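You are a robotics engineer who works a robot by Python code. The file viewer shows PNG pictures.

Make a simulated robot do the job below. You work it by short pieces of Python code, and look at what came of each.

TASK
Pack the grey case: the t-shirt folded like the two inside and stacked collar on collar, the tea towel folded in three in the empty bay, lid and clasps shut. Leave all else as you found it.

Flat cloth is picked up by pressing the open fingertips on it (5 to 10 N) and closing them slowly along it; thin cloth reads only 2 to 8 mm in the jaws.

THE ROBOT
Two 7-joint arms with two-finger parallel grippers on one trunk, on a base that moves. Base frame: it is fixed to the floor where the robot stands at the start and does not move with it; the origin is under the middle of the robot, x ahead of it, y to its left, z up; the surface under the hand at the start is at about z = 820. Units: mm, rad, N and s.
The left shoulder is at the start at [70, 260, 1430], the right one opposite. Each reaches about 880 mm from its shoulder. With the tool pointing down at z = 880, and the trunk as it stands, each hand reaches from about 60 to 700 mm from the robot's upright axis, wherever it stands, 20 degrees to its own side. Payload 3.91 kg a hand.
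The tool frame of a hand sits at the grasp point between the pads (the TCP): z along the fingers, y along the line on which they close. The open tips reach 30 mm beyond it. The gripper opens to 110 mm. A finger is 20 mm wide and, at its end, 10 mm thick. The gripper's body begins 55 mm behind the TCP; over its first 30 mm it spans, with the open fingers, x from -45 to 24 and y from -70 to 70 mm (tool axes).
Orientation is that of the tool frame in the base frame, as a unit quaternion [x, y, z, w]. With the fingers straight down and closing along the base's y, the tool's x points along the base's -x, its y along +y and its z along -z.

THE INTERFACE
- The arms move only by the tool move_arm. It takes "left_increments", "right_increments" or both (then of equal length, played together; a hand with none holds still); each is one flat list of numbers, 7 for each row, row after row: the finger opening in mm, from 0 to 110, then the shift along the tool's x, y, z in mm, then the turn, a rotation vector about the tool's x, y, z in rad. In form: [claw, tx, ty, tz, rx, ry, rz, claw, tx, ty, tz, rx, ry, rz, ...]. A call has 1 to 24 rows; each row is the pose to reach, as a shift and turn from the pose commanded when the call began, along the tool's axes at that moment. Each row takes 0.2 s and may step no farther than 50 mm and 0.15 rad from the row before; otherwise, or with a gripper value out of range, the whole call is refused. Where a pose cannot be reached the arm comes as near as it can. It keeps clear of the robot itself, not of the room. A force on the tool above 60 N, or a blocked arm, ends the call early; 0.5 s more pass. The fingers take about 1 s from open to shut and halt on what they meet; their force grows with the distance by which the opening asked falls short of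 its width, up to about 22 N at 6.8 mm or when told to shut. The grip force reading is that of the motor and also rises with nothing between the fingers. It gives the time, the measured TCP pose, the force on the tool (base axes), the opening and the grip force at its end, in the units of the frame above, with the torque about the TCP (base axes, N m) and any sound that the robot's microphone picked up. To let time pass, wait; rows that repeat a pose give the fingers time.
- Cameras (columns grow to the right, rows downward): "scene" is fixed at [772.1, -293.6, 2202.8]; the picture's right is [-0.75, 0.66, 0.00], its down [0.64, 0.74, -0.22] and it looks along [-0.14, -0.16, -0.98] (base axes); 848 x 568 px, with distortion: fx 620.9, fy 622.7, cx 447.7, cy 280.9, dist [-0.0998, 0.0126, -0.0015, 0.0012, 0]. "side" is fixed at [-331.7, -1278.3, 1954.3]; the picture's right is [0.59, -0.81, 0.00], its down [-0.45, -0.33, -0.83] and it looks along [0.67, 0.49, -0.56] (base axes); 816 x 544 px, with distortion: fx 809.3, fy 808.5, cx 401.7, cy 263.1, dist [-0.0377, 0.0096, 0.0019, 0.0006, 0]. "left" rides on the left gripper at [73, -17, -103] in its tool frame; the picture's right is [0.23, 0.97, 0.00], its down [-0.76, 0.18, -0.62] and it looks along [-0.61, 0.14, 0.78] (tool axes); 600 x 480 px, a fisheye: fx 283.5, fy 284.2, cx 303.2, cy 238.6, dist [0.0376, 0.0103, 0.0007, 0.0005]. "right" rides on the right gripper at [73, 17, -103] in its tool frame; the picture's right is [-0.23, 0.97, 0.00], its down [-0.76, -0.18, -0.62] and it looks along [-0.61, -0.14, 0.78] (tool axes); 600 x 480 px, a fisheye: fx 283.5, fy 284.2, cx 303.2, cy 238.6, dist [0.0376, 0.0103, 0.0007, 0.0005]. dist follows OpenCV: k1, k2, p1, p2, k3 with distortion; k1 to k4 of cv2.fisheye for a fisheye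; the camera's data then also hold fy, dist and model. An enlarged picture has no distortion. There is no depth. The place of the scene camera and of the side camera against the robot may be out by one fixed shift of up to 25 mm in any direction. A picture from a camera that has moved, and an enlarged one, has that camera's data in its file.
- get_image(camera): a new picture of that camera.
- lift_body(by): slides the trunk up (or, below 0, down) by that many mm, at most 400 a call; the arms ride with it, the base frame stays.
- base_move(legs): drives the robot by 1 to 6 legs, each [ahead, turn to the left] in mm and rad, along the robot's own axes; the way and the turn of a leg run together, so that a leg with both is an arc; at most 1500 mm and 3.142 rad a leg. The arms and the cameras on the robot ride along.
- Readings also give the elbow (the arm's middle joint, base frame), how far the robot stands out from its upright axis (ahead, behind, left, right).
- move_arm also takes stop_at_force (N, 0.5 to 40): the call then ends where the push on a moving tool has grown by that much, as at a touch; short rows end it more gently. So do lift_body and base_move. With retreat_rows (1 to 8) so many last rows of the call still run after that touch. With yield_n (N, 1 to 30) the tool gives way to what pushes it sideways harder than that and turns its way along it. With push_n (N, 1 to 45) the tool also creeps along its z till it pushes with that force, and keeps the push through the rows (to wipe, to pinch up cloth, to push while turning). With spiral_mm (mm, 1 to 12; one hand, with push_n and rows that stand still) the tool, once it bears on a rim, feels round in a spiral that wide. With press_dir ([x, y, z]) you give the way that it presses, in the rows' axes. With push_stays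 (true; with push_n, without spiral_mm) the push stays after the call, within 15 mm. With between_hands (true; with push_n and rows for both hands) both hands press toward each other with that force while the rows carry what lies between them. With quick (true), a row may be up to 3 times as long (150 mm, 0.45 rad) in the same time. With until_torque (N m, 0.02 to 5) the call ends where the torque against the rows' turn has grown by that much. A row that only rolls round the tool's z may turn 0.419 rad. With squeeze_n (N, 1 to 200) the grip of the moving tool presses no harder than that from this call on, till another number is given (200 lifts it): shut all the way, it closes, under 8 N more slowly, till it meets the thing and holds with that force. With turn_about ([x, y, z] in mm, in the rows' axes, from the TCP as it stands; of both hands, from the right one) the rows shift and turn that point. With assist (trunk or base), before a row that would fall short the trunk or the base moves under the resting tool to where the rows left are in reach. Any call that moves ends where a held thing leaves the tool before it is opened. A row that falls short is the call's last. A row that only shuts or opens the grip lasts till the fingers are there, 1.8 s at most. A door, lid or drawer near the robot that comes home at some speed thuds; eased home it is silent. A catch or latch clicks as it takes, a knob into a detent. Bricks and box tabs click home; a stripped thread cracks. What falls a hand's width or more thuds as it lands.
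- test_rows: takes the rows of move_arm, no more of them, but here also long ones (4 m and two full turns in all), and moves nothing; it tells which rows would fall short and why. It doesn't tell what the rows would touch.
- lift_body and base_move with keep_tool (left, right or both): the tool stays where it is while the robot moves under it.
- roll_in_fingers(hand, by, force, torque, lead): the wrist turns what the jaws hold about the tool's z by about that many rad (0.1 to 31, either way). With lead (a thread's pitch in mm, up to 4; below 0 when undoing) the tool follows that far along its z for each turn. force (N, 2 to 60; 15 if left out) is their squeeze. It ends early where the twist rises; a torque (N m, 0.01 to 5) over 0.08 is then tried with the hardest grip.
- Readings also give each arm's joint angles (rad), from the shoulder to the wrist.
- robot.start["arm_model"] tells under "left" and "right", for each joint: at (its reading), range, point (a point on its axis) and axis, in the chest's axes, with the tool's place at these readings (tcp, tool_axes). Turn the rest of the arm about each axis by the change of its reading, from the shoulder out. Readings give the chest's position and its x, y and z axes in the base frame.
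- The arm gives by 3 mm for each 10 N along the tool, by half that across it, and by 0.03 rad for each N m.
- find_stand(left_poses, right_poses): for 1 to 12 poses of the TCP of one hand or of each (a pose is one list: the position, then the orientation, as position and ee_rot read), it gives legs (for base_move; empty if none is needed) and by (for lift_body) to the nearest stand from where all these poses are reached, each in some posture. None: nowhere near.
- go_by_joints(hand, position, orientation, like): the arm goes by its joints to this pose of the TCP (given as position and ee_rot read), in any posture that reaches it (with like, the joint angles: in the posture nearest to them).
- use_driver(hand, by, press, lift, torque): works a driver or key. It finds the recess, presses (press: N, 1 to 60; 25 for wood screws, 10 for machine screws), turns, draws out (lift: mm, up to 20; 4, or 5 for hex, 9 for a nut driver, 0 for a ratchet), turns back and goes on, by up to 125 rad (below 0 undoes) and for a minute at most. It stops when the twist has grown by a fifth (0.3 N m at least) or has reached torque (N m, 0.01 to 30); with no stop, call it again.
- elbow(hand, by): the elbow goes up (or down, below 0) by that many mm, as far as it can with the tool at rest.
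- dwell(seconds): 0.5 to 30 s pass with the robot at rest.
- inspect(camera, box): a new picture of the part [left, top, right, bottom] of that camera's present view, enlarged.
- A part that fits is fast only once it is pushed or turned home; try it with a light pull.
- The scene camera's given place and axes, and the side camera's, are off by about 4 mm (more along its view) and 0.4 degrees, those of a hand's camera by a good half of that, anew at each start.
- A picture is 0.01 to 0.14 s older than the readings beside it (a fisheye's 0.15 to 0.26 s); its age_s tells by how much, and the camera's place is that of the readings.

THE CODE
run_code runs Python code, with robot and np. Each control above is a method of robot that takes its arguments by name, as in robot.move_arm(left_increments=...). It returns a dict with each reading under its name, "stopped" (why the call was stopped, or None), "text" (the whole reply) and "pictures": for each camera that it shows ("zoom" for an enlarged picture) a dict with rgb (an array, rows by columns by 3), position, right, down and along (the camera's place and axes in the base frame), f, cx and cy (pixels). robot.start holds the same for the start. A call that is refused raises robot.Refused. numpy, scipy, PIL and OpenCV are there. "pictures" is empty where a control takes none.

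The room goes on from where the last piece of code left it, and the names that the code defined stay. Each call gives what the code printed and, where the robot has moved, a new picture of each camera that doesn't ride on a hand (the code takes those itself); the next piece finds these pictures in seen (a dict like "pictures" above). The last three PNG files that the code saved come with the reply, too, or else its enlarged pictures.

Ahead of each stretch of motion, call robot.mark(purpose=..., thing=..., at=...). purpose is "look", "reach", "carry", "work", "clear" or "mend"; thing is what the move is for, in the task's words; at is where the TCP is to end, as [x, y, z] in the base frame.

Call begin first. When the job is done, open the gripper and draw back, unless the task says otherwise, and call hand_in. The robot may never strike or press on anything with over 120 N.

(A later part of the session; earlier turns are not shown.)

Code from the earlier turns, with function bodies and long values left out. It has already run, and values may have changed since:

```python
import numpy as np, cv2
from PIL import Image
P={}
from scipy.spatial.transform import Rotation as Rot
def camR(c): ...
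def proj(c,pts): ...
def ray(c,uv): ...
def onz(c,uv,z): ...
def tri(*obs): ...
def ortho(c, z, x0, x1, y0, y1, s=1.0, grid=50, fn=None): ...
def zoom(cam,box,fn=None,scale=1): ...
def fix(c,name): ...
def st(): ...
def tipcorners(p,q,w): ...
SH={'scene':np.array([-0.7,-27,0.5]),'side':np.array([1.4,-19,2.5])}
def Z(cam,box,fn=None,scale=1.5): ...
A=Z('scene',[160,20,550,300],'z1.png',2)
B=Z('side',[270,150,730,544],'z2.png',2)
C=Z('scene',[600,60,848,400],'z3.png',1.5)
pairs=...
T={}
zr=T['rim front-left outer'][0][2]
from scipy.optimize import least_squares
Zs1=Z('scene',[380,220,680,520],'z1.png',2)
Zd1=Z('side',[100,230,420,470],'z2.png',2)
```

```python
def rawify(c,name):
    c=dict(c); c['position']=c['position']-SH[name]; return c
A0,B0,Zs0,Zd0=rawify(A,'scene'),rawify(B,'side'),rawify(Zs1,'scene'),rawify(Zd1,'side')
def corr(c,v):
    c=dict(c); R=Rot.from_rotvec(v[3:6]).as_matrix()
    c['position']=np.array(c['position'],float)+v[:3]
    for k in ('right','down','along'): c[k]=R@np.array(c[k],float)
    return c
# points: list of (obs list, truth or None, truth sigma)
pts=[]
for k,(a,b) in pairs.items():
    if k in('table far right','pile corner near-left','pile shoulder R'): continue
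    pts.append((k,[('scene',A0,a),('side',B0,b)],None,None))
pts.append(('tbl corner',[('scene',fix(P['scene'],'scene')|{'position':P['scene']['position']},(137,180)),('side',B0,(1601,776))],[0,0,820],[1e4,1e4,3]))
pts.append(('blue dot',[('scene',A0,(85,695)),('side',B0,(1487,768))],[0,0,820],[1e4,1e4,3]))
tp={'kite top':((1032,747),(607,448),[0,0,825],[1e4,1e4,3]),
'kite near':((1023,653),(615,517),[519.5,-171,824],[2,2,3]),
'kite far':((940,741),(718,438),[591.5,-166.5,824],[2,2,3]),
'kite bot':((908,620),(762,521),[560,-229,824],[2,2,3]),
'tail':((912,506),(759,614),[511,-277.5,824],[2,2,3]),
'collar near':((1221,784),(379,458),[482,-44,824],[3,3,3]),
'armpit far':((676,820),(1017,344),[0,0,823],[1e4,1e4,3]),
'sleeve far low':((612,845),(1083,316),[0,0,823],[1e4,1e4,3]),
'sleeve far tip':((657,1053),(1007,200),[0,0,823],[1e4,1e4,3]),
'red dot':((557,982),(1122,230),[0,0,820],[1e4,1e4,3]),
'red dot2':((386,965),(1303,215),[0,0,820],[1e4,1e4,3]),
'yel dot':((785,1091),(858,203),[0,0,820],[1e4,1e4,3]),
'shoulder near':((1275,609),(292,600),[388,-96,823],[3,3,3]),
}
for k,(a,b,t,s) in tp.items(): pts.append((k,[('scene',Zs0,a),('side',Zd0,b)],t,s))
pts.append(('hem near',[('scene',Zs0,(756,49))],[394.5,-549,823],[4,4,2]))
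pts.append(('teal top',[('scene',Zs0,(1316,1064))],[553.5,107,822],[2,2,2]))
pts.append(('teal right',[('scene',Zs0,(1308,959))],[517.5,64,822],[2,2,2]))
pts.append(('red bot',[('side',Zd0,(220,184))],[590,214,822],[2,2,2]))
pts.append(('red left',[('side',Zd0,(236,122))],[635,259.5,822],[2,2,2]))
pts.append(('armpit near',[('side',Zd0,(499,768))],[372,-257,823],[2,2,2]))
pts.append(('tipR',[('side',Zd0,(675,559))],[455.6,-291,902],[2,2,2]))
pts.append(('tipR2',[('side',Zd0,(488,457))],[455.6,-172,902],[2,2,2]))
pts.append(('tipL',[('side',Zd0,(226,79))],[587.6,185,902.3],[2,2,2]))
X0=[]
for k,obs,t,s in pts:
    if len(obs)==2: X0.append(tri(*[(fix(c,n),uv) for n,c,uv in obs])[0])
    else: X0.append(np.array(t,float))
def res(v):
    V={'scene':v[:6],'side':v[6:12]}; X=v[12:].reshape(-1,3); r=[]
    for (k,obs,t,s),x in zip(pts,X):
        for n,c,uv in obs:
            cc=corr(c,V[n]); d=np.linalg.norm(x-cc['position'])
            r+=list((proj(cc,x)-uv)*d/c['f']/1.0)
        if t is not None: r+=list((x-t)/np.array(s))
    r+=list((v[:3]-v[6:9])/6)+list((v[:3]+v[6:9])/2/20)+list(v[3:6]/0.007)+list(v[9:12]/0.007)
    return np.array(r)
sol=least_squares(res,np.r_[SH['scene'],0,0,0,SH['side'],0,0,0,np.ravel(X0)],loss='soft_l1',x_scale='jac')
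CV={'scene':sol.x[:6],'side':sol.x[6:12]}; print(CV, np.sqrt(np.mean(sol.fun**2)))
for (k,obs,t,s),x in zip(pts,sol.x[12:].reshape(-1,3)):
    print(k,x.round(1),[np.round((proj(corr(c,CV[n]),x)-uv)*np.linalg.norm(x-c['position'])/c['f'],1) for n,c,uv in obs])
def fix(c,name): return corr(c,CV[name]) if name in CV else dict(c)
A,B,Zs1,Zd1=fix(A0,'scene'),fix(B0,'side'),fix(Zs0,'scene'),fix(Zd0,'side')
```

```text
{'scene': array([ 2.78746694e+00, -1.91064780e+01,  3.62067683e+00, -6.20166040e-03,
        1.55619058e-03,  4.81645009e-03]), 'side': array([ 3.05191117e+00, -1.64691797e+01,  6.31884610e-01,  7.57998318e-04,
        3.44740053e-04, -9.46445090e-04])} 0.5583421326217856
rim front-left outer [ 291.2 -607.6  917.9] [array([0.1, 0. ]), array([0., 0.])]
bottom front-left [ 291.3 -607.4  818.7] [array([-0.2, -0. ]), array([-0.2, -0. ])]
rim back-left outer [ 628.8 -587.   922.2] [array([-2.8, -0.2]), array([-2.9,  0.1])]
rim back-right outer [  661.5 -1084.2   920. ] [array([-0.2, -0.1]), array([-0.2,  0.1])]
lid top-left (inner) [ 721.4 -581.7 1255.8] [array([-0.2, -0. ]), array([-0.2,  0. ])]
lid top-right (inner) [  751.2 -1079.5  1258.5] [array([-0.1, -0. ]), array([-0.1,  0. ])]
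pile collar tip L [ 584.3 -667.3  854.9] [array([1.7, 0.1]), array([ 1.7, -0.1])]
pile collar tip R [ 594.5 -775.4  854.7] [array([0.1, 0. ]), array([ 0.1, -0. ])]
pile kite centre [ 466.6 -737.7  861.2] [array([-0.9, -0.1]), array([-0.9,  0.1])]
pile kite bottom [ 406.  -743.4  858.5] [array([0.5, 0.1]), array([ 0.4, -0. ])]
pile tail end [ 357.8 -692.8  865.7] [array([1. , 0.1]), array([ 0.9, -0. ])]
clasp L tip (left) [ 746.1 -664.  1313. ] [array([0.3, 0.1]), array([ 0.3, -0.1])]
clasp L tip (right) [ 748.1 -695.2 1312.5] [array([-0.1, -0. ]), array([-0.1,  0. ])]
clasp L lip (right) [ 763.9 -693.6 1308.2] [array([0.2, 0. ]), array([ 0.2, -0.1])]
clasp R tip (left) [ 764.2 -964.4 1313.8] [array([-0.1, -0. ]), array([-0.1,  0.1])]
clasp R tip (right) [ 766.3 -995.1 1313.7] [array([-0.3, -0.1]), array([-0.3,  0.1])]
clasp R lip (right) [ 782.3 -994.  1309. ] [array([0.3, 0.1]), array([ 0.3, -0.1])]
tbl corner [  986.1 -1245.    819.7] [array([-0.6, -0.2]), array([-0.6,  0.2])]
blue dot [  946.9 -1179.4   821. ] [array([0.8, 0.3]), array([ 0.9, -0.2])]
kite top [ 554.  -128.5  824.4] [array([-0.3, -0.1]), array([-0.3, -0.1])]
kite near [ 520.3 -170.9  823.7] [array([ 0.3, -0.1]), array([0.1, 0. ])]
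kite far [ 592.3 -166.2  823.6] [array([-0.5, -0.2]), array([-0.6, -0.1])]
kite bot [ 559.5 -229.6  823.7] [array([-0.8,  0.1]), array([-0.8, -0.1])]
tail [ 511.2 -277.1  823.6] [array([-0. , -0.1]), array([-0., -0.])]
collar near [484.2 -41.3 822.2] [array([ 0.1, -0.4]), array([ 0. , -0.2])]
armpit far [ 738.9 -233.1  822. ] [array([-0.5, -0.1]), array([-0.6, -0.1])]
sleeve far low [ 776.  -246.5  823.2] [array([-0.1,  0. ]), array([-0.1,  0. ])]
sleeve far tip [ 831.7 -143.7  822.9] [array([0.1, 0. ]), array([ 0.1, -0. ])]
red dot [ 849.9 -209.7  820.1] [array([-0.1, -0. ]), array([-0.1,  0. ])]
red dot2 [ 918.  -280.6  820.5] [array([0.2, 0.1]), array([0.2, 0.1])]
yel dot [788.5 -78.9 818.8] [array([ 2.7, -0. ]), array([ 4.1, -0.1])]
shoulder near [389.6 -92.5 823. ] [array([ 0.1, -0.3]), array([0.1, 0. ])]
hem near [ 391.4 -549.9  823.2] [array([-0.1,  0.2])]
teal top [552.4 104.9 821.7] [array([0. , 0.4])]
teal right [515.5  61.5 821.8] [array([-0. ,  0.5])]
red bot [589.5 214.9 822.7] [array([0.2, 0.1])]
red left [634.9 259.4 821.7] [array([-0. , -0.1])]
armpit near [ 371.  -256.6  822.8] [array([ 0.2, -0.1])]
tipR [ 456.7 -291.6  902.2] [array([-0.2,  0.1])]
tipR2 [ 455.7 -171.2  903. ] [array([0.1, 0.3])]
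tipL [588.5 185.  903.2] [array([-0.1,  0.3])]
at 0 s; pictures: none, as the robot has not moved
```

```python
sp={'hem near':(756,49),'hem far':(330,456),'armpit far':(676,820),'sleeve far tip':(657,1053),'sleeve far low':(612,845),'collar near':(1221,784),'collar far':(1086,929),'neck near':(1222,752),'neck far':(1058,929),'shoulder near':(1275,609),'shoulder far':(911,993),'sleeve near tip':(1318,367),'kite c':(982,697),'tail':(912,506)}
W={k:onz(Zs1,v,823) for k,v in sp.items()}
hm=(W['hem near']+W['hem far'])/2; cm=(W['collar near']+W['collar far'])/2
ev=(cm-hm)/np.linalg.norm(cm-hm); eu=np.array([ev[1],-ev[0],0])
print('hem mid',hm,'collar mid',cm,'len',np.linalg.norm(cm-hm),'ev',ev,'eu',eu, np.degrees(np.arctan2(eu[1],eu[0])))
for k,w in W.items(): print(k,w.round(1),'u,v',round((w-hm)@eu,1),round((w-hm)@ev,1))
ortho(A,858,280,680,-900,-580,3,20,'o1.png')
ortho(B,858,280,680,-900,-580,3,20,'o2.png')
print('rim front-right',onz(A,(948,78),920), 'inner floor FR', onz(A,(964,182),826),'divider floor front',onz(A,(1204,407),826))
print('floor back-left',onz(B,(543,678),826),'floor div back',onz(B,(886,832),826))
```

```text
hem mid [ 573.46241686 -538.49984581  823.        ] collar mid [542.58365246 -37.40242574 823.        ] len 502.047928480978 ev [-0.06150561  0.99810674  0.        ] eu [0.99810674 0.06150561 0.        ] 3.5262375495116736
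hem near [ 391.2 -550.   823. ] u,v -182.7 -0.2
hem far [ 755.8 -527.   823. ] u,v 182.7 0.2
armpit far [ 738.6 -232.7  823. ] u,v 183.7 295.1
sleeve far tip [ 831.8 -143.6  823. ] u,v 282.1 378.3
sleeve far low [ 776.  -246.3  823. ] u,v 220.1 279.2
collar near [484.8 -41.1 823. ] u,v -57.9 501.9
collar far [600.4 -33.7 823. ] u,v 57.9 502.2
neck near [471.6 -53.7 823. ] u,v -71.9 490.2
neck far [612.6 -44.2 823. ] u,v 69.4 491.0
shoulder near [389.9 -92.2 823. ] u,v -155.8 456.7
shoulder far [700.4 -73.5 823. ] u,v 155.3 456.4
sleeve near tip [ 267.9 -178.3  823. ] u,v -282.8 378.3
kite c [ 556.2 -168.   823. ] u,v 5.5 370.9
tail [ 511.2 -276.9  823. ] u,v -46.1 264.9
rim front-right [  322.86995242 -1104.56931839   920.        ] inner floor FR [  329.06478869 -1098.4026299    826.        ] divider floor front [ 315.26213131 -881.6595797   826.        ]
floor back-left [ 625.24678402 -594.80450923  826.        ] floor div back [ 641.74080797 -869.64437928  826.        ]
at 0 s; pictures: o1.png, o2.png
```

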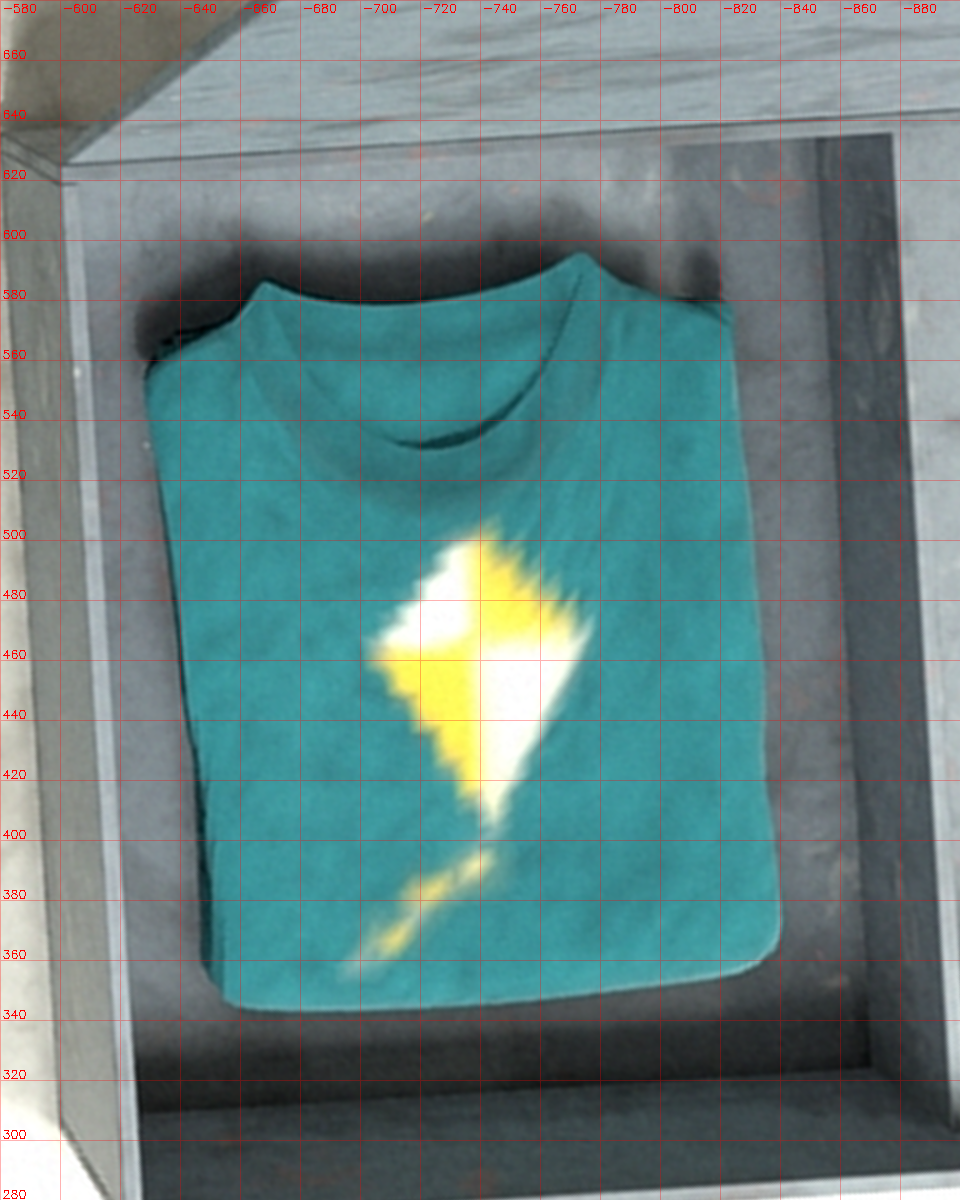

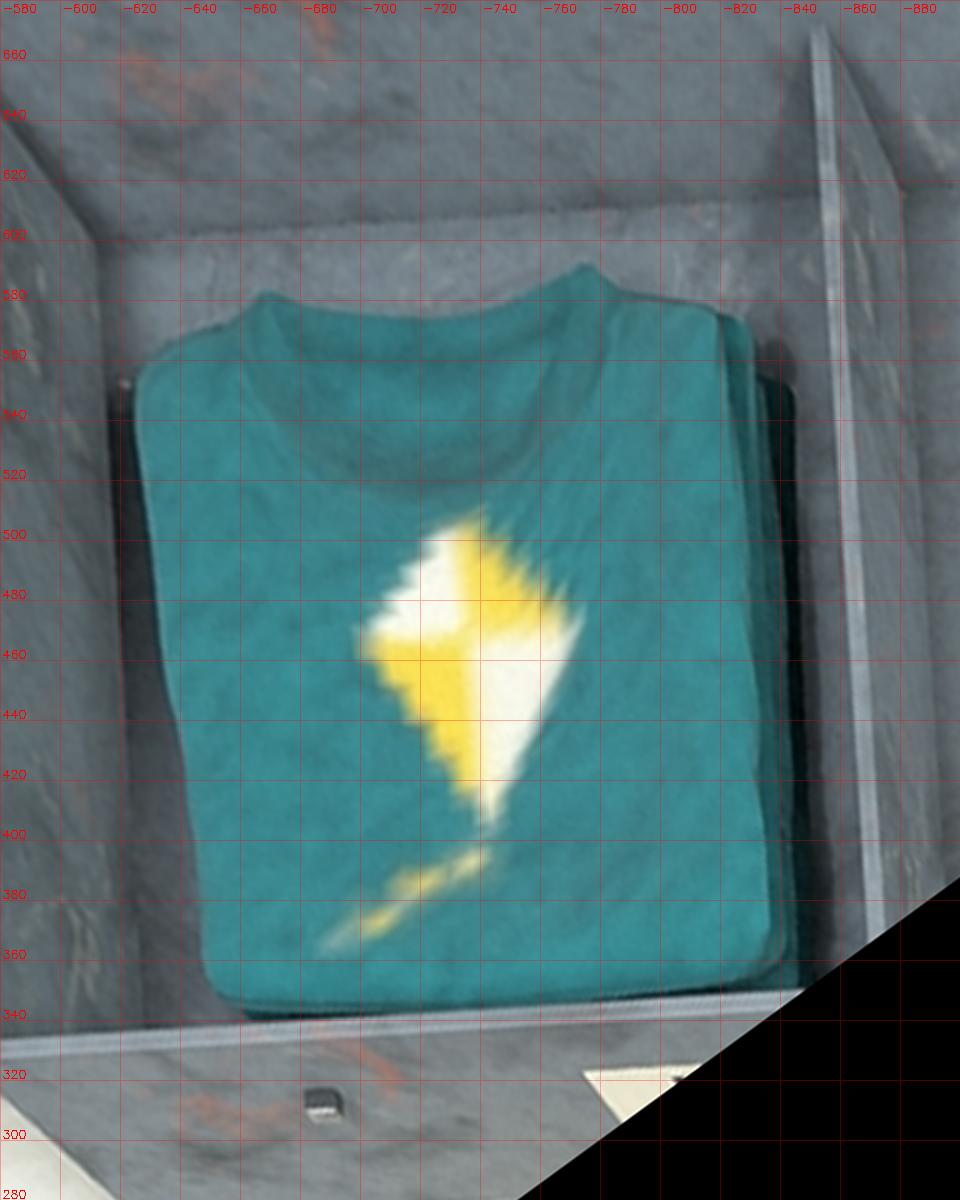

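```python
AM=robot.start['arm_model']
def fk(hand,q):
    m=AM[hand]; R=np.eye(3); t=np.zeros(3); pts=[]
    for i in range(7):
        p=np.array(m['point'][i]); a=np.array(m['axis'][i]); pts.append(R@p+t)
        Ri=Rot.from_rotvec(a/np.linalg.norm(a)*(q[i]-m['at'][i])).as_matrix()
        t=t+R@(p-Ri@p); R=R@Ri
    return R@np.array(m['tcp'])+t, R@np.array(m['tool_axes']).T, np.array(pts)
def Rz(a): return Rot.from_euler('z',a).as_matrix()
def ik(hand,p,R,base,q0=None,wq=3.0):
    bx,by,bh,cz=base; m=AM[hand]; rg=np.array(m['range'])
    pc=Rz(-bh)@(np.array(p)-[bx,by,cz]); Rc=Rz(-bh)@R
    q0=np.array(m['at'] if q0 is None else q0); q0=np.clip(q0,rg[:,0]+1e-3,rg[:,1]-1e-3)
    def f(q):
        a,b,_=fk(hand,q); e=np.maximum(0,0.25-np.minimum(q-rg[:,0],rg[:,1]-q))
        return np.r_[a-pc,200*Rot.from_matrix(b@Rc.T).as_rotvec(),0.3*(q-q0),wq*4*e]
    s=least_squares(f,q0,bounds=(rg[:,0],rg[:,1]))
    a,b,pts=fk(hand,s.x)
    return s.x,np.linalg.norm(s.fun[:6]),(pts@Rz(bh).T+[bx,by,cz])
def TR(xdir,zdir=(0,0,-1)):
    z=np.array(zdir,float); z/=np.linalg.norm(z); x=np.array(xdir,float); x=x-z*(x@z); x/=np.linalg.norm(x)
    return np.stack([x,np.cross(z,x),z],1)
UP=np.array([0,0,1.])
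def tilt(d,deg): a=np.radians(deg); return np.array(d)*np.sin(a)-UP*np.cos(a)
def SP(u,v,z,o=None): 
    p=(hm if o is None else o)+u*eu+v*ev; p=p.copy(); p[2]=z; return p
def tcp(tip,R): return np.array(tip,float)-30*R[:,2]
def chk(base,items):
    qs={'left':None,'right':None}
    for name,hand,tip,R in items:
        q,e,pts=ik(hand,tcp(tip,R),R,base,qs[hand]); qs[hand]=q
        print(f'{name:10s}{hand:6s} err {e:5.1f} q',q.round(2),'elbow',pts[3].round(),'wrist',pts[5].round())
sh=np.array([-120,20,0])
for base in [(60,-430,0.2,1330)]:
    it=[]
    for hand,v,xd in (('left',458,-ev),('right',18,ev)):
        it+=[('pinch1',hand,SP(-98,v,822),TR(xd)),('top1',hand,SP(-40,v,1010),TR(xd)),('lay1',hand,SP(-73,v,830)+sh,TR(xd,tilt(eu,40))),
             ('pinch2',hand,SP(98,v,822)+sh,TR(xd)),('top2',hand,SP(-70,v,995)+sh,TR(xd)),('lay2',hand,SP(73,v,830)+sh,TR(xd,tilt(-eu,35)))]
    chk(base,it)
```

```text
pinch1    left   err   0.1 q [ 0.13  0.   -0.01  1.82  0.01 -1.94  1.43] elbow [ 153. -145.  959.] wrist [ 447.  -87. 1042.]
top1      left   err  83.0 q [ 0.32 -0.01 -0.02  2.03 -0.   -2.01  1.45] elbow [ 222. -135.  980.] wrist [ 461.  -92. 1175.]
lay1      left   err   0.0 q [-0.52  0.34  0.06  2.21 -0.42 -0.92  2.11] elbow [ -95.  -67. 1005.] wrist [211. -74. 998.]
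pinch2    left   err   0.1 q [ 0.33  0.    0.05  1.53 -0.04 -1.86  1.42] elbow [ 226. -128.  983.] wrist [ 523.  -55. 1042.]
top2      left   err  86.3 q [ 0.02 -0.4   0.55  2.51 -0.5  -2.01  1.21] elbow [ 136. -285.  976.] wrist [ 290.  -94. 1157.]
lay2      left   err   0.2 q [ 0.97 -0.09 -0.38  0.1   1.21 -1.89  0.34] elbow [ 406. -140. 1142.] wrist [ 624.  -49. 1010.]
pinch1    right  err   0.2 q [-0.   -0.   -0.25  1.97 -0.   -1.96  1.97] elbow [ 207. -657.  952.] wrist [ 475. -527. 1042.]
top1      right  err  92.3 q [ 0.15 -0.03 -0.19  2.24 -0.   -2.01  1.91] elbow [ 262. -636.  961.] wrist [ 478. -546. 1167.]
lay1      right  err  64.2 q [-0.34 -0.14 -0.01  2.37 -1.47 -1.67  3.  ] elbow [  75. -637.  967.] wrist [ 291. -535. 1055.]
pinch2    right  err   0.1 q [ 0.2  -0.06 -0.21  1.71 -0.06 -1.92  1.98] elbow [ 276. -620.  966.] wrist [ 550. -495. 1042.]
top2      right  err  86.2 q [-0.28 -0.4  -0.03  2.51 -0.6  -2.01  2.09] elbow [  86. -539.  987.] wrist [ 341. -529. 1147.]
lay2      right  err  28.2 q [ 0.93 -0.03  0.42  0.03 -1.32 -1.93  3.  ] elbow [ 495. -607. 1128.] wrist [ 681. -481.  988.]
at 0 s; pictures: none, as the robot has not moved
```

```python
from scipy.spatial.transform import Slerp
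ST=dict(robot.start)
def upd(r):
    for k,v in r.items():
        if k not in('pictures','text'): ST[k]=v
    return r
def pose(h): return np.array(ST[h+'_position'],float),Rot.from_quat(ST[h+'_ee_rot']).as_matrix()
def tip(h): p,R=pose(h); return p+30*R[:,2]
def rows_of(h,seq):
    p0,R0=pose(h); out=[]
    for tp,R,g in seq:
        out+=[float(g)]+list(map(float,R0.T@(tcp(tp,R)-p0)))+list(map(float,Rot.from_matrix(R0.T@R).as_rotvec()))
    return out
def xf(seq,base):
    # poses as they would be felt from another stand
    bx,by,bh=base; cx,cy,ch=ST['robot x, y, heading']; M=Rz(ch-bh)
    return [(M@(np.array(t)-[bx,by,0])+[cx,cy,0],M@R,g) for t,R,g in seq]
def test(L=None,R_=None,base=None):
    kw={}
    if L: kw['left_increments']=rows_of('left',xf(L,base) if base else L)
    if R_: kw['right_increments']=rows_of('right',xf(R_,base) if base else R_)
    try: r=robot.test_rows(**kw); print(r['text']); return r
    except robot.Refused as e: print('refused',e)
def foldseq(v,xd,sh):
    return [(SP(-98,v,900),TR(xd),50),(SP(-98,v,822),TR(xd),50),(SP(-40,v,1010),TR(xd,tilt(eu,20)),0),(SP(-73,v,830)+sh,TR(xd,tilt(eu,40)),0),
            (SP(-73,v,900)+sh,TR(xd,tilt(eu,30)),50),
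             (SP(98,v,900)+sh,TR(xd),50),(SP(98,v,822)+sh,TR(xd),50),(SP(-70,v,995)+sh,TR(xd),0),(SP(73,v,830)+sh,TR(xd,tilt(-eu,35)),0)]
for base in [(60,-430,0.2),(60,-330,0.06)]:
    print(base); r=test(foldseq(458,-ev,sh),foldseq(18,ev,sh),base)
print(r.keys())
```

```text
(60, -430, 0.2)
left hand would fall short: row 4, 5, 6, 8, 9 (row 4: the arm would meet the robot's body; short by 153.0 mm and 0.227 rad; the last pose is in reach with the trunk moved by -150.0 mm; with assist the robot looks for a place from which the rows are in reach)
right hand would fall short: row 4, 5, 8, 9 (row 4: joint 3, 7 at its end (1 is at the shoulder); short by 87.0 mm and 0.14 rad; another posture of the arm reaches the last pose; with assist the robot looks for a place from which the rows are in reach)
(60, -330, 0.06)
left hand would fall short: row 8, 9 (row 8: joint 6 at its end (1 is at the shoulder); short by 83.0 mm and 0.0 rad; another posture of the arm reaches the last pose; with assist the robot looks for a place from which the rows are in reach)
right hand would fall short: row 6, 7, 8, 9 (row 6: the arm would meet the robot's body; short by 147.0 mm and 0.454 rad; another posture of the arm reaches the last pose; with assist the robot looks for a place from which the rows are in reach)
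dict_keys(['stopped', 'text', 'left hand would fall short', 'right hand would fall short', 'pictures'])
at 0 s; pictures: scene, side
```

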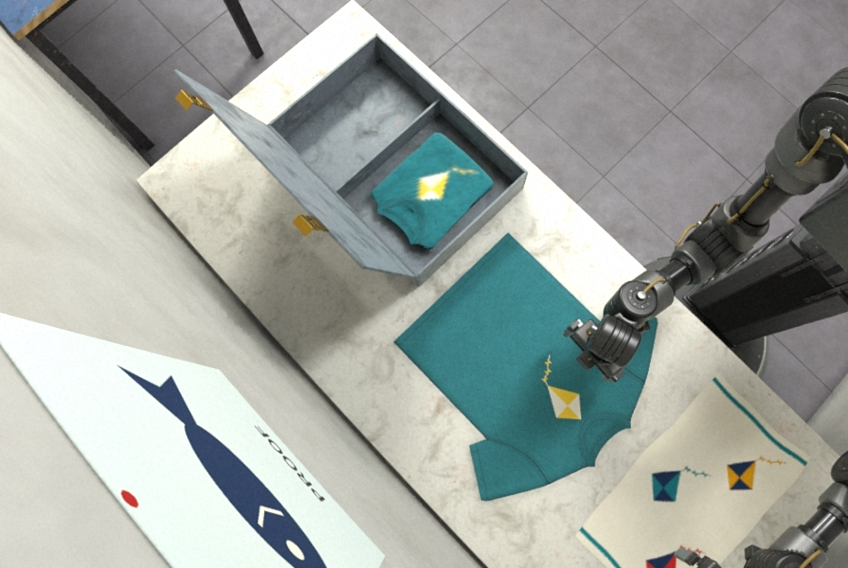

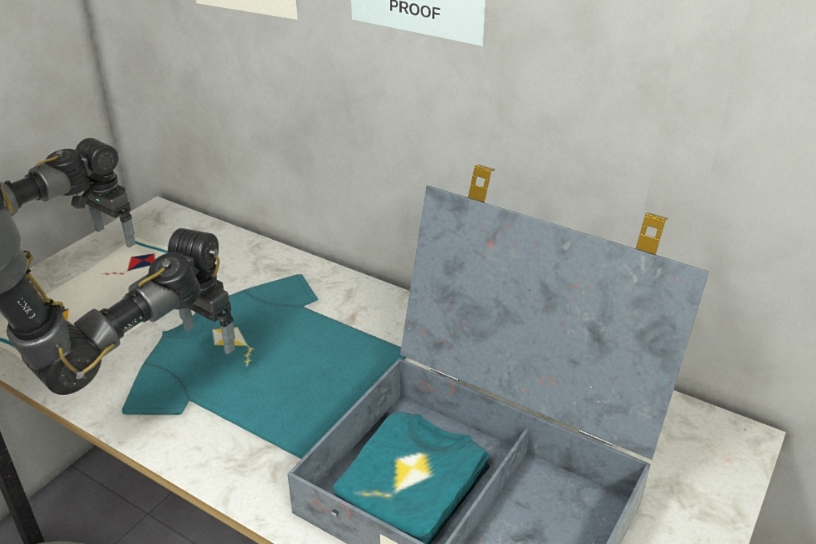

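```python
def foldseq(v,xd,sh,t1=35,t2=28):
    return [(SP(-98,v,900),TR(xd),50),(SP(-98,v,822),TR(xd),50),(SP(-40,v,1010),TR(xd,tilt(eu,25)),0),(SP(-73,v,830)+sh,TR(xd,tilt(eu,t1)),0),
            (SP(-98,v,880)+sh,TR(xd,tilt(eu,t1)),50),
             (SP(98,v,880)+sh,TR(xd),50),(SP(98,v,822)+sh,TR(xd),50),(SP(-70,v,995)+sh,TR(xd,tilt(eu,15)),0),(SP(0,v,915)+sh,TR(xd,tilt(-eu,5)),0),(SP(73,v,830)+sh,TR(xd,tilt(-eu,t2)),0)]
sh=np.array([-120,20,0])
for base in [(40,-290,0.06),(30,-350,0.1),(30,-430,0.2),(20,-430,0.3),(0,-430,0.2)]:
  for s in (1,-1):
    print('==',base,s); r=test(foldseq(458,-s*ev,sh),foldseq(18,s*ev,sh),base)
```

```text
== (40, -290, 0.06) 1
left hand would fall short: row 9 (row 9: joint 6 at its end (1 is at the shoulder); short by 9.0 mm and 0.035 rad; another posture of the arm reaches the last pose; with assist the robot looks for a place from which the rows are in reach)
right hand would fall short: row 9, 10 (row 9: joint 6 at its end (1 is at the shoulder); short by 15.0 mm and 0.052 rad; another posture of the arm reaches the last pose; with assist the robot looks for a place from which the rows are in reach)
== (40, -290, 0.06) -1
right hand would fall short: row 1, 2, 3, 4 (row 1: the arm would meet the robot's body; short by 58.0 mm and 1.571 rad; another posture of the arm reaches the last pose; with assist the robot looks for a place from which the rows are in reach)
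== (30, -350, 0.1) 1
every row is in reach
== (30, -350, 0.1) -1
right hand would fall short: row 1, 2, 3, 4 (row 1: the arm would meet the robot's body; short by 40.0 mm and 1.518 rad; another posture of the arm reaches the last pose; with assist the robot looks for a place from which the rows are in reach)
== (30, -430, 0.2) 1
left hand would fall short: row 4, 5, 6, 10 (row 4: the arm would meet the robot's body; short by 156.0 mm and 0.122 rad; the last pose is in reach with the trunk moved by -150.0 mm; with assist the robot looks for a place from which the rows are in reach)
right hand would fall short: row 5 (row 5: joint 3, 7 at its end (1 is at the shoulder); short by 56.0 mm and 0.0 rad; another posture of the arm reaches the last pose; with assist the robot looks for a place from which the rows are in reach)
== (30, -430, 0.2) -1
left hand would fall short: row 10 (row 10: joint 3 at its end (1 is at the shoulder); short by 28.0 mm and 0.087 rad; the last pose is in reach with the trunk moved by -150.0 mm; with assist the robot looks for a place from which the rows are in reach)
right hand would fall short: row 1, 2, 3, 4 (row 1: the arm would meet the robot's body; short by 63.0 mm and 1.431 rad; another posture of the arm reaches the last pose; with assist the robot looks for a place from which the rows are in reach)
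== (20, -430, 0.3) 1
left hand would fall short: row 10 (row 10: the arm is stretched; short by 24.0 mm and 0.087 rad; the last pose is in reach with the trunk moved by -100.0 mm; with assist the robot looks for a place from which the rows are in reach)
right hand would fall short: row 4, 5 (row 4: joint 3, 7 at its end (1 is at the shoulder); short by 24.0 mm and 0.017 rad; another posture of the arm reaches the last pose; with assist the robot looks for a place from which the rows are in reach)
== (20, -430, 0.3) -1
left hand would fall short: row 10 (row 10: the arm is stretched; short by 24.0 mm and 0.087 rad; the last pose is in reach with the trunk moved by -100.0 mm; with assist the robot looks for a place from which the rows are in reach)
right hand would fall short: row 1, 2, 3, 4 (row 1: the arm would meet the robot's body; short by 58.0 mm and 1.326 rad; another posture of the arm reaches the last pose; with assist the robot looks for a place from which the rows are in reach)
== (0, -430, 0.2) 1
left hand would fall short: row 10 (row 10: the arm is stretched; short by 19.0 mm and 0.07 rad; the last pose is in reach with the trunk moved by -100.0 mm; with assist the robot looks for a place from which the rows are in reach)
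right hand would fall short: row 6, 7, 8, 9, 10 (row 6: the arm would meet the robot's body; short by 139.0 mm and 0.454 rad; another posture of the arm reaches the last pose; with assist the robot looks for a place from which the rows are in reach)
== (0, -430, 0.2) -1
left hand would fall short: row 10 (row 10: the arm is stretched; short by 19.0 mm and 0.07 rad; the last pose is in reach with the trunk moved by -100.0 mm; with assist the robot looks for a place from which the rows are in reach)
right hand would fall short: row 1, 2, 3, 4 (row 1: the arm would meet the robot's body; short by 41.0 mm and 1.431 rad; another posture of the arm reaches the last pose; with assist the robot looks for a place from which the rows are in reach)
at 0 s; pictures: scene, side
```

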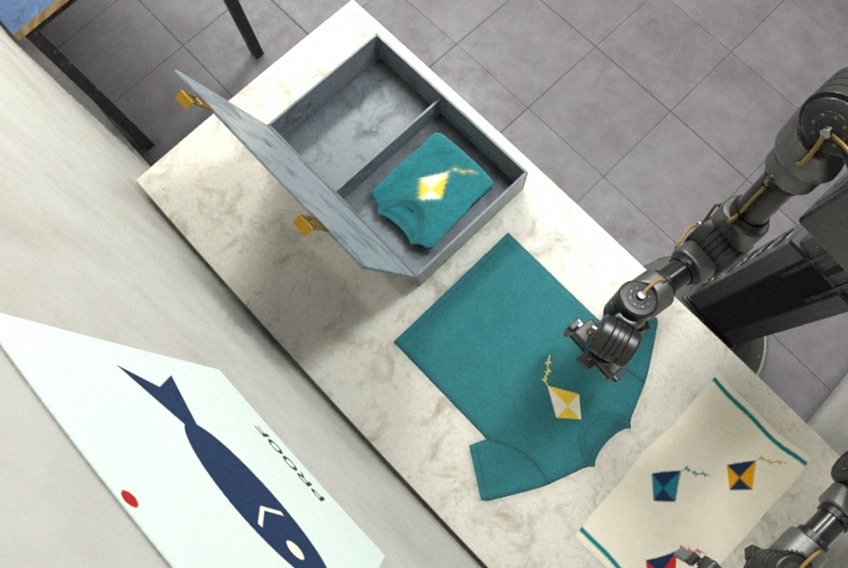

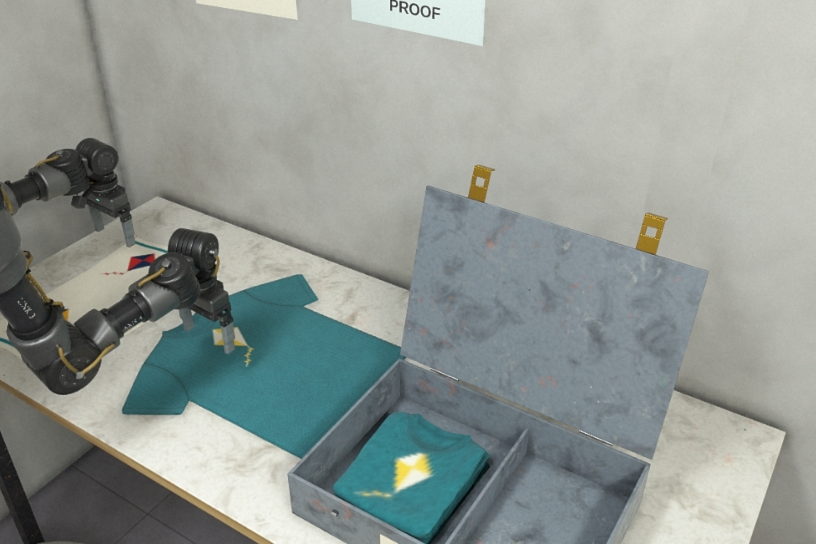

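```python
GR={'left':110.,'right':110.}
def ang(R0,R1): return np.linalg.norm(Rot.from_matrix(R0.T@R1).as_rotvec())
def lerp(a,b,t):
    return (a[0]+(np.array(b[0])-a[0])*t, a[1]@Rot.from_rotvec(t*Rot.from_matrix(a[1].T@b[1]).as_rotvec()).as_matrix(), a[2]+(b[2]-a[2])*t)
def cur(h): return (tip(h),pose(h)[1],GR[h])
def dense(ways,step=40,rstep=0.13):
    # ways: dict hand -> list of (tip,R,grip), same length; straight pieces, shared timing
    out={h:[] for h in ways}; prev={h:cur(h) for h in ways}
    for i in range(len(next(iter(ways.values())))):
        n=1
        for h in ways:
            b=ways[h][i]; a=prev[h]
            n=max(n,int(np.ceil(np.linalg.norm(tcp(b[0],b[1])-tcp(a[0],a[1]))/step-1e-6)),int(np.ceil(ang(a[1],b[1])/rstep-1e-6)))
        for h in ways:
            b=ways[h][i]; b=(np.array(b[0],float),b[1],b[2])
            out[h]+=[lerp(prev[h],b,(k+1)/n) for k in range(n)]; prev[h]=b
    return out
def show(r=None):
    s=''
    for h in('left','right'):
        s+=f"{h}: tip {tip(h).round(1)} z {pose(h)[1][:,2].round(2)} F {np.round(ST[h+'_contact_force'],1)} w {ST[h+'_grip_width']} gf {ST[h+'_finger_force']} q {np.round(ST[h+'_joint angles'],2)} elb {ST[h+'_elbow']}\n"
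    print(s+f"base {ST['robot x, y, heading']} chest z {ST['chest position'][2]} t {ST['clock']} stopped {ST['stopped']}")
def play(seqs,verbose=False,**kw):
    n=len(next(iter(seqs.values()))); k=int(np.ceil(n/24)); m=int(np.ceil(n/k)); r=None
    for i in range(0,n,m):
        args={h+'_increments':rows_of(h,s[i:i+m]) for h,s in seqs.items()}
        r=upd(robot.move_arm(**args,**kw))
        for h,s in seqs.items(): GR[h]=float(s[i:i+m][-1][2])
        if verbose: print(r['text'])
        else:
            ex=[l for l in r['text'].split('\n') if any(w in l for w in('short','sound','heard','stop','click','thud','left the'))]
            if ex: print('\n'.join(ex))
        if r['stopped']: break
    return r
def go(L=None,R_=None,step=40,rstep=0.13,**kw):
    ways={}
    if L: ways['left']=L
    if R_: ways['right']=R_
    return play(dense(ways,step,rstep),**kw)
def mark(p,t,at): robot.mark(purpose=p,thing=t,at=[float(round(x,1)) for x in at])
B1=(25,-340,0.09)
L=xf([(SP(-98,458,955),TR(-ev,tilt(eu,5)),50)],B1); R_=xf([(SP(-98,18,955),TR(ev,tilt(eu,5)),50)],B1)
print(L[0][0],R_[0][0]); test(L,R_)
mark('reach','t-shirt',SP(-98,458,985))
r=go(L,R_,verbose=True); show()
```

```text
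[445.58570867 211.76780482 955.        ] [ 432.62714313 -228.04133057  955.        ]
every row is in reach
clock: 3.1
left_position: [442.4, 211.8, 985.2]
left_ee_rot: [-0.695, 0.717, -0.031, 0.032]
left_contact_force: [0.1, -0.1, -0.3]
left_ft_torque: [0.03, 0.02, 0.0]
left_grip_width: 50.0
left_finger_force: 0.0
left_joint angles: [0.18, 0.194, -0.466, 1.943, 0.546, -1.991, 1.491]
left_elbow: [164.0, 319.0, 1067.0]
right_position: [429.6, -228.3, 985.0]
right_ee_rot: [0.716, 0.696, 0.032, 0.03]
right_contact_force: [0.1, -0.3, 0.1]
right_ft_torque: [0.03, 0.0, 0.0]
right_grip_width: 50.0
right_finger_force: 0.0
right_joint angles: [0.07, 0.003, -0.101, 1.997, 0.005, -1.979, 1.695]
right_elbow: [127.0, -258.0, 1054.0]
left joints allow a turn about the tool's z of: [1.222, -1.571]
right joints allow a turn about the tool's z of: [1.396, -1.222]
trunk travel left (down, up): [-940.0, 0.0]
robot x, y, heading: [1.9, -1.4, -0.001]
stands out: [500.0, 280.0, 390.0, 320.0]
chest position: [0.1, -0.3, 1429.5]
chest axes: [[1.0, 0.0, 0.0], [0.0, 1.0, 0.0002], [0.0, -0.0002, 1.0]]
left: tip [445.1 211.8 955.3] z [ 0.09  0.   -1.  ] F [ 0.1 -0.1 -0.3] w 50.0 gf 0.0 q [ 0.18  0.19 -0.47  1.94  0.55 -1.99  1.49] elb [164.0, 319.0, 1067.0]
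right: tip [ 432.2 -228.3  955.1] z [ 0.09  0.   -1.  ] F [ 0.1 -0.3  0.1] w 50.0 gf 0.0 q [ 0.07  0.   -0.1   2.    0.   -1.98  1.7 ] elb [127.0, -258.0, 1054.0]
base [1.9, -1.4, -0.001] chest z 1429.5 t 3.1 stopped None
at 3 s; pictures: scene, side
```

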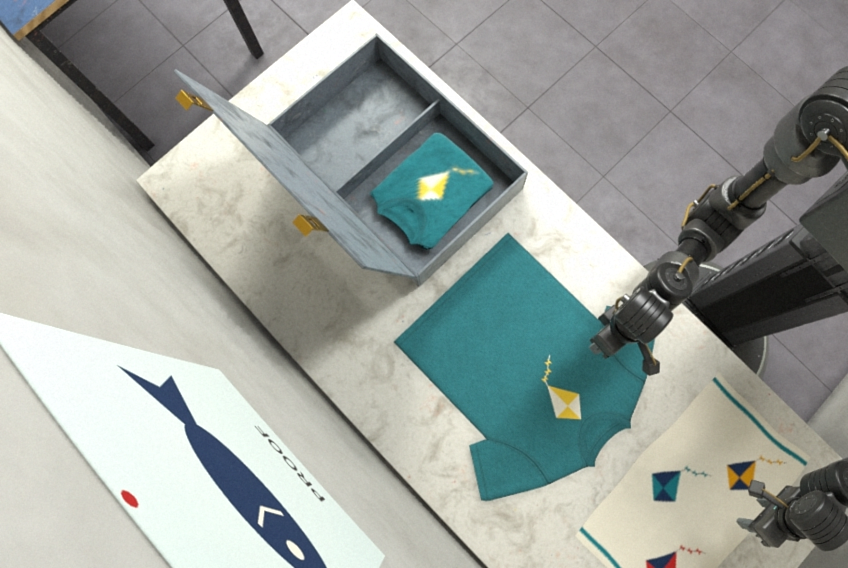

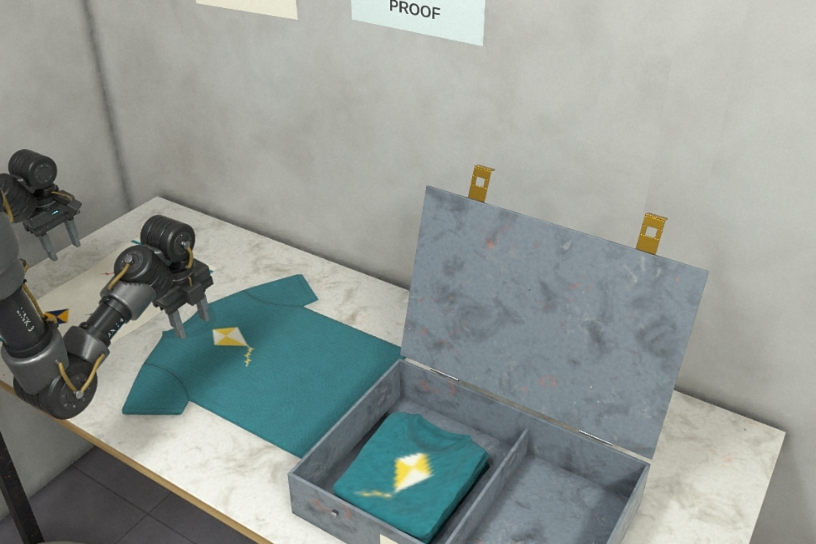

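```python
def wrap(a): return (a+np.pi)%(2*np.pi)-np.pi
def legs_to(b,back=False):
    x,y,h=ST['robot x, y, heading']; d=np.array([b[0]-x,b[1]-y]); a=np.arctan2(d[1],d[0]); n=float(np.linalg.norm(d))
    if back: a=wrap(a+np.pi); n=-n
    return [[0,float(wrap(a-h))],[n,0],[0,float(wrap(b[2]-a))]]
lg=legs_to(B1); print(lg)
mark('reach','t-shirt',SP(-98,458,985))
r=upd(robot.base_move(legs=lg)); print(r['text']); show()
```

```text
[[0, -1.5016797822177113], [339.3870504306256, 0], [0, 1.5926797822177114]]
clock: 13.1
left_position: [434.7, -68.9, 985.3]
left_ee_rot: [0.74, -0.671, 0.029, -0.033]
left_contact_force: [0.3, 0.0, 0.2]
left_ft_torque: [0.0, 0.04, 0.0]
left_grip_width: 50.0
left_finger_force: 0.0
left_joint angles: [0.18, 0.192, -0.463, 1.941, 0.546, -1.991, 1.485]
left_elbow: [144.0, 1.0, 1066.0]
right_position: [480.5, -507.0, 984.6]
right_ee_rot: [0.668, 0.743, 0.034, 0.028]
right_contact_force: [0.3, -0.5, 0.0]
right_ft_torque: [0.06, 0.04, 0.01]
right_grip_width: 50.0
right_finger_force: 0.1
right_joint angles: [0.072, 0.003, -0.101, 1.995, 0.005, -1.979, 1.691]
right_elbow: [185.0, -576.0, 1054.0]
trunk travel left (down, up): [-940.0, 0.0]
robot x, y, heading: [26.5, -340.1, 0.134]
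stands out: [500.0, 280.0, 390.0, 320.0]
chest position: [24.0, -337.2, 1429.5]
chest axes: [[0.9913, 0.1313, -0.0002], [-0.1313, 0.9913, 0.0004], [0.0002, -0.0004, 1.0]]
left: tip [437.3 -68.6 955.4] z [ 0.09  0.01 -1.  ] F [0.3 0.  0.2] w 50.0 gf 0.0 q [ 0.18  0.19 -0.46  1.94  0.55 -1.99  1.48] elb [144.0, 1.0, 1066.0]
right: tip [ 483.1 -506.6  954.7] z [ 0.09  0.01 -1.  ] F [ 0.3 -0.5  0. ] w 50.0 gf 0.1 q [ 0.07  0.   -0.1   2.    0.   -1.98  1.69] elb [185.0, -576.0, 1054.0]
base [26.5, -340.1, 0.134] chest z 1429.5 t 13.1 stopped None
at 13 s; pictures: scene, side
```

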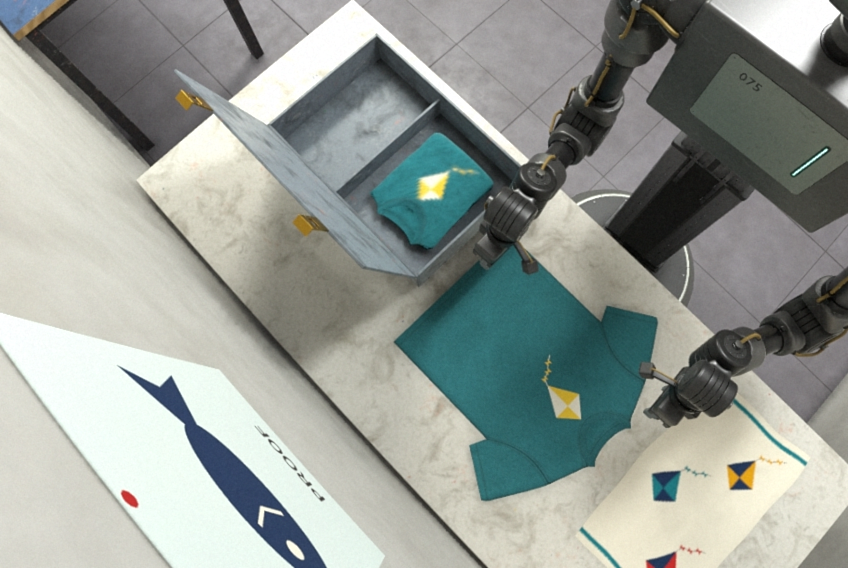

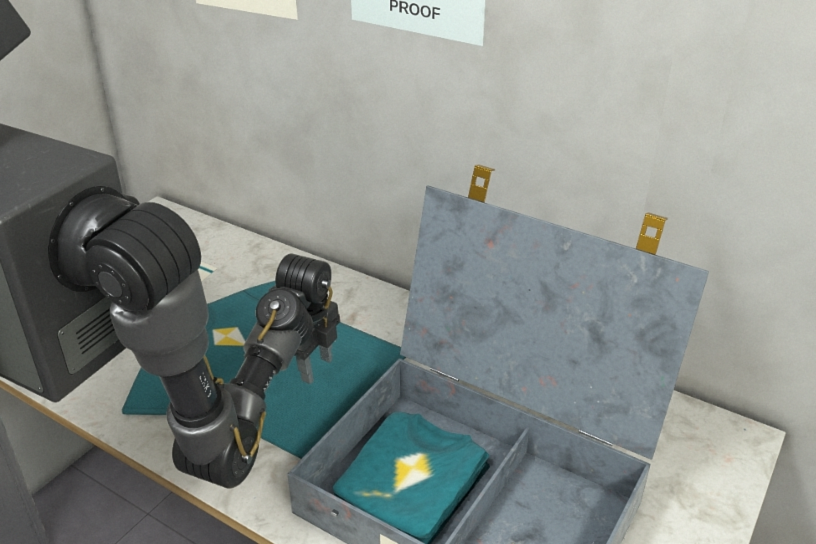

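```python
def cam(n): return fix(robot.get_image(camera=n)['pictures'][n],n)
def dots(im,c,pts,col=(255,0,0),r=2):
    for uv in proj(c,np.array(pts,float)):
        if np.all(np.abs(uv)<1e4): cv2.circle(im,tuple(int(v) for v in np.round(uv)),r,col,-1)
cl,cr=cam('left'),cam('right')
ims=[]
for c in (cl,cr):
    im=c['rgb'].copy(); dots(im,c,list(W.values())); dots(im,c,[SP(-98,458,823),SP(-98,18,823)],(255,0,255)); dots(im,c,[[291.2,-607.6,920],[628.8,-587,920],[291.3,-607.4,820]],(255,255,0)); ims.append(im)
Image.fromarray(np.hstack(ims)).resize((1800,720),Image.LANCZOS).save('h.png')
test(foldseq(458,-ev,sh),foldseq(18,ev,sh))
```

```text
right hand would fall short: row 9, 10 (row 9: joint 6 at its end (1 is at the shoulder); short by 18.0 mm and 0.052 rad; another posture of the arm reaches the last pose; with assist the robot looks for a place from which the rows are in reach)
at 13 s; pictures: scene, side, h.png
```

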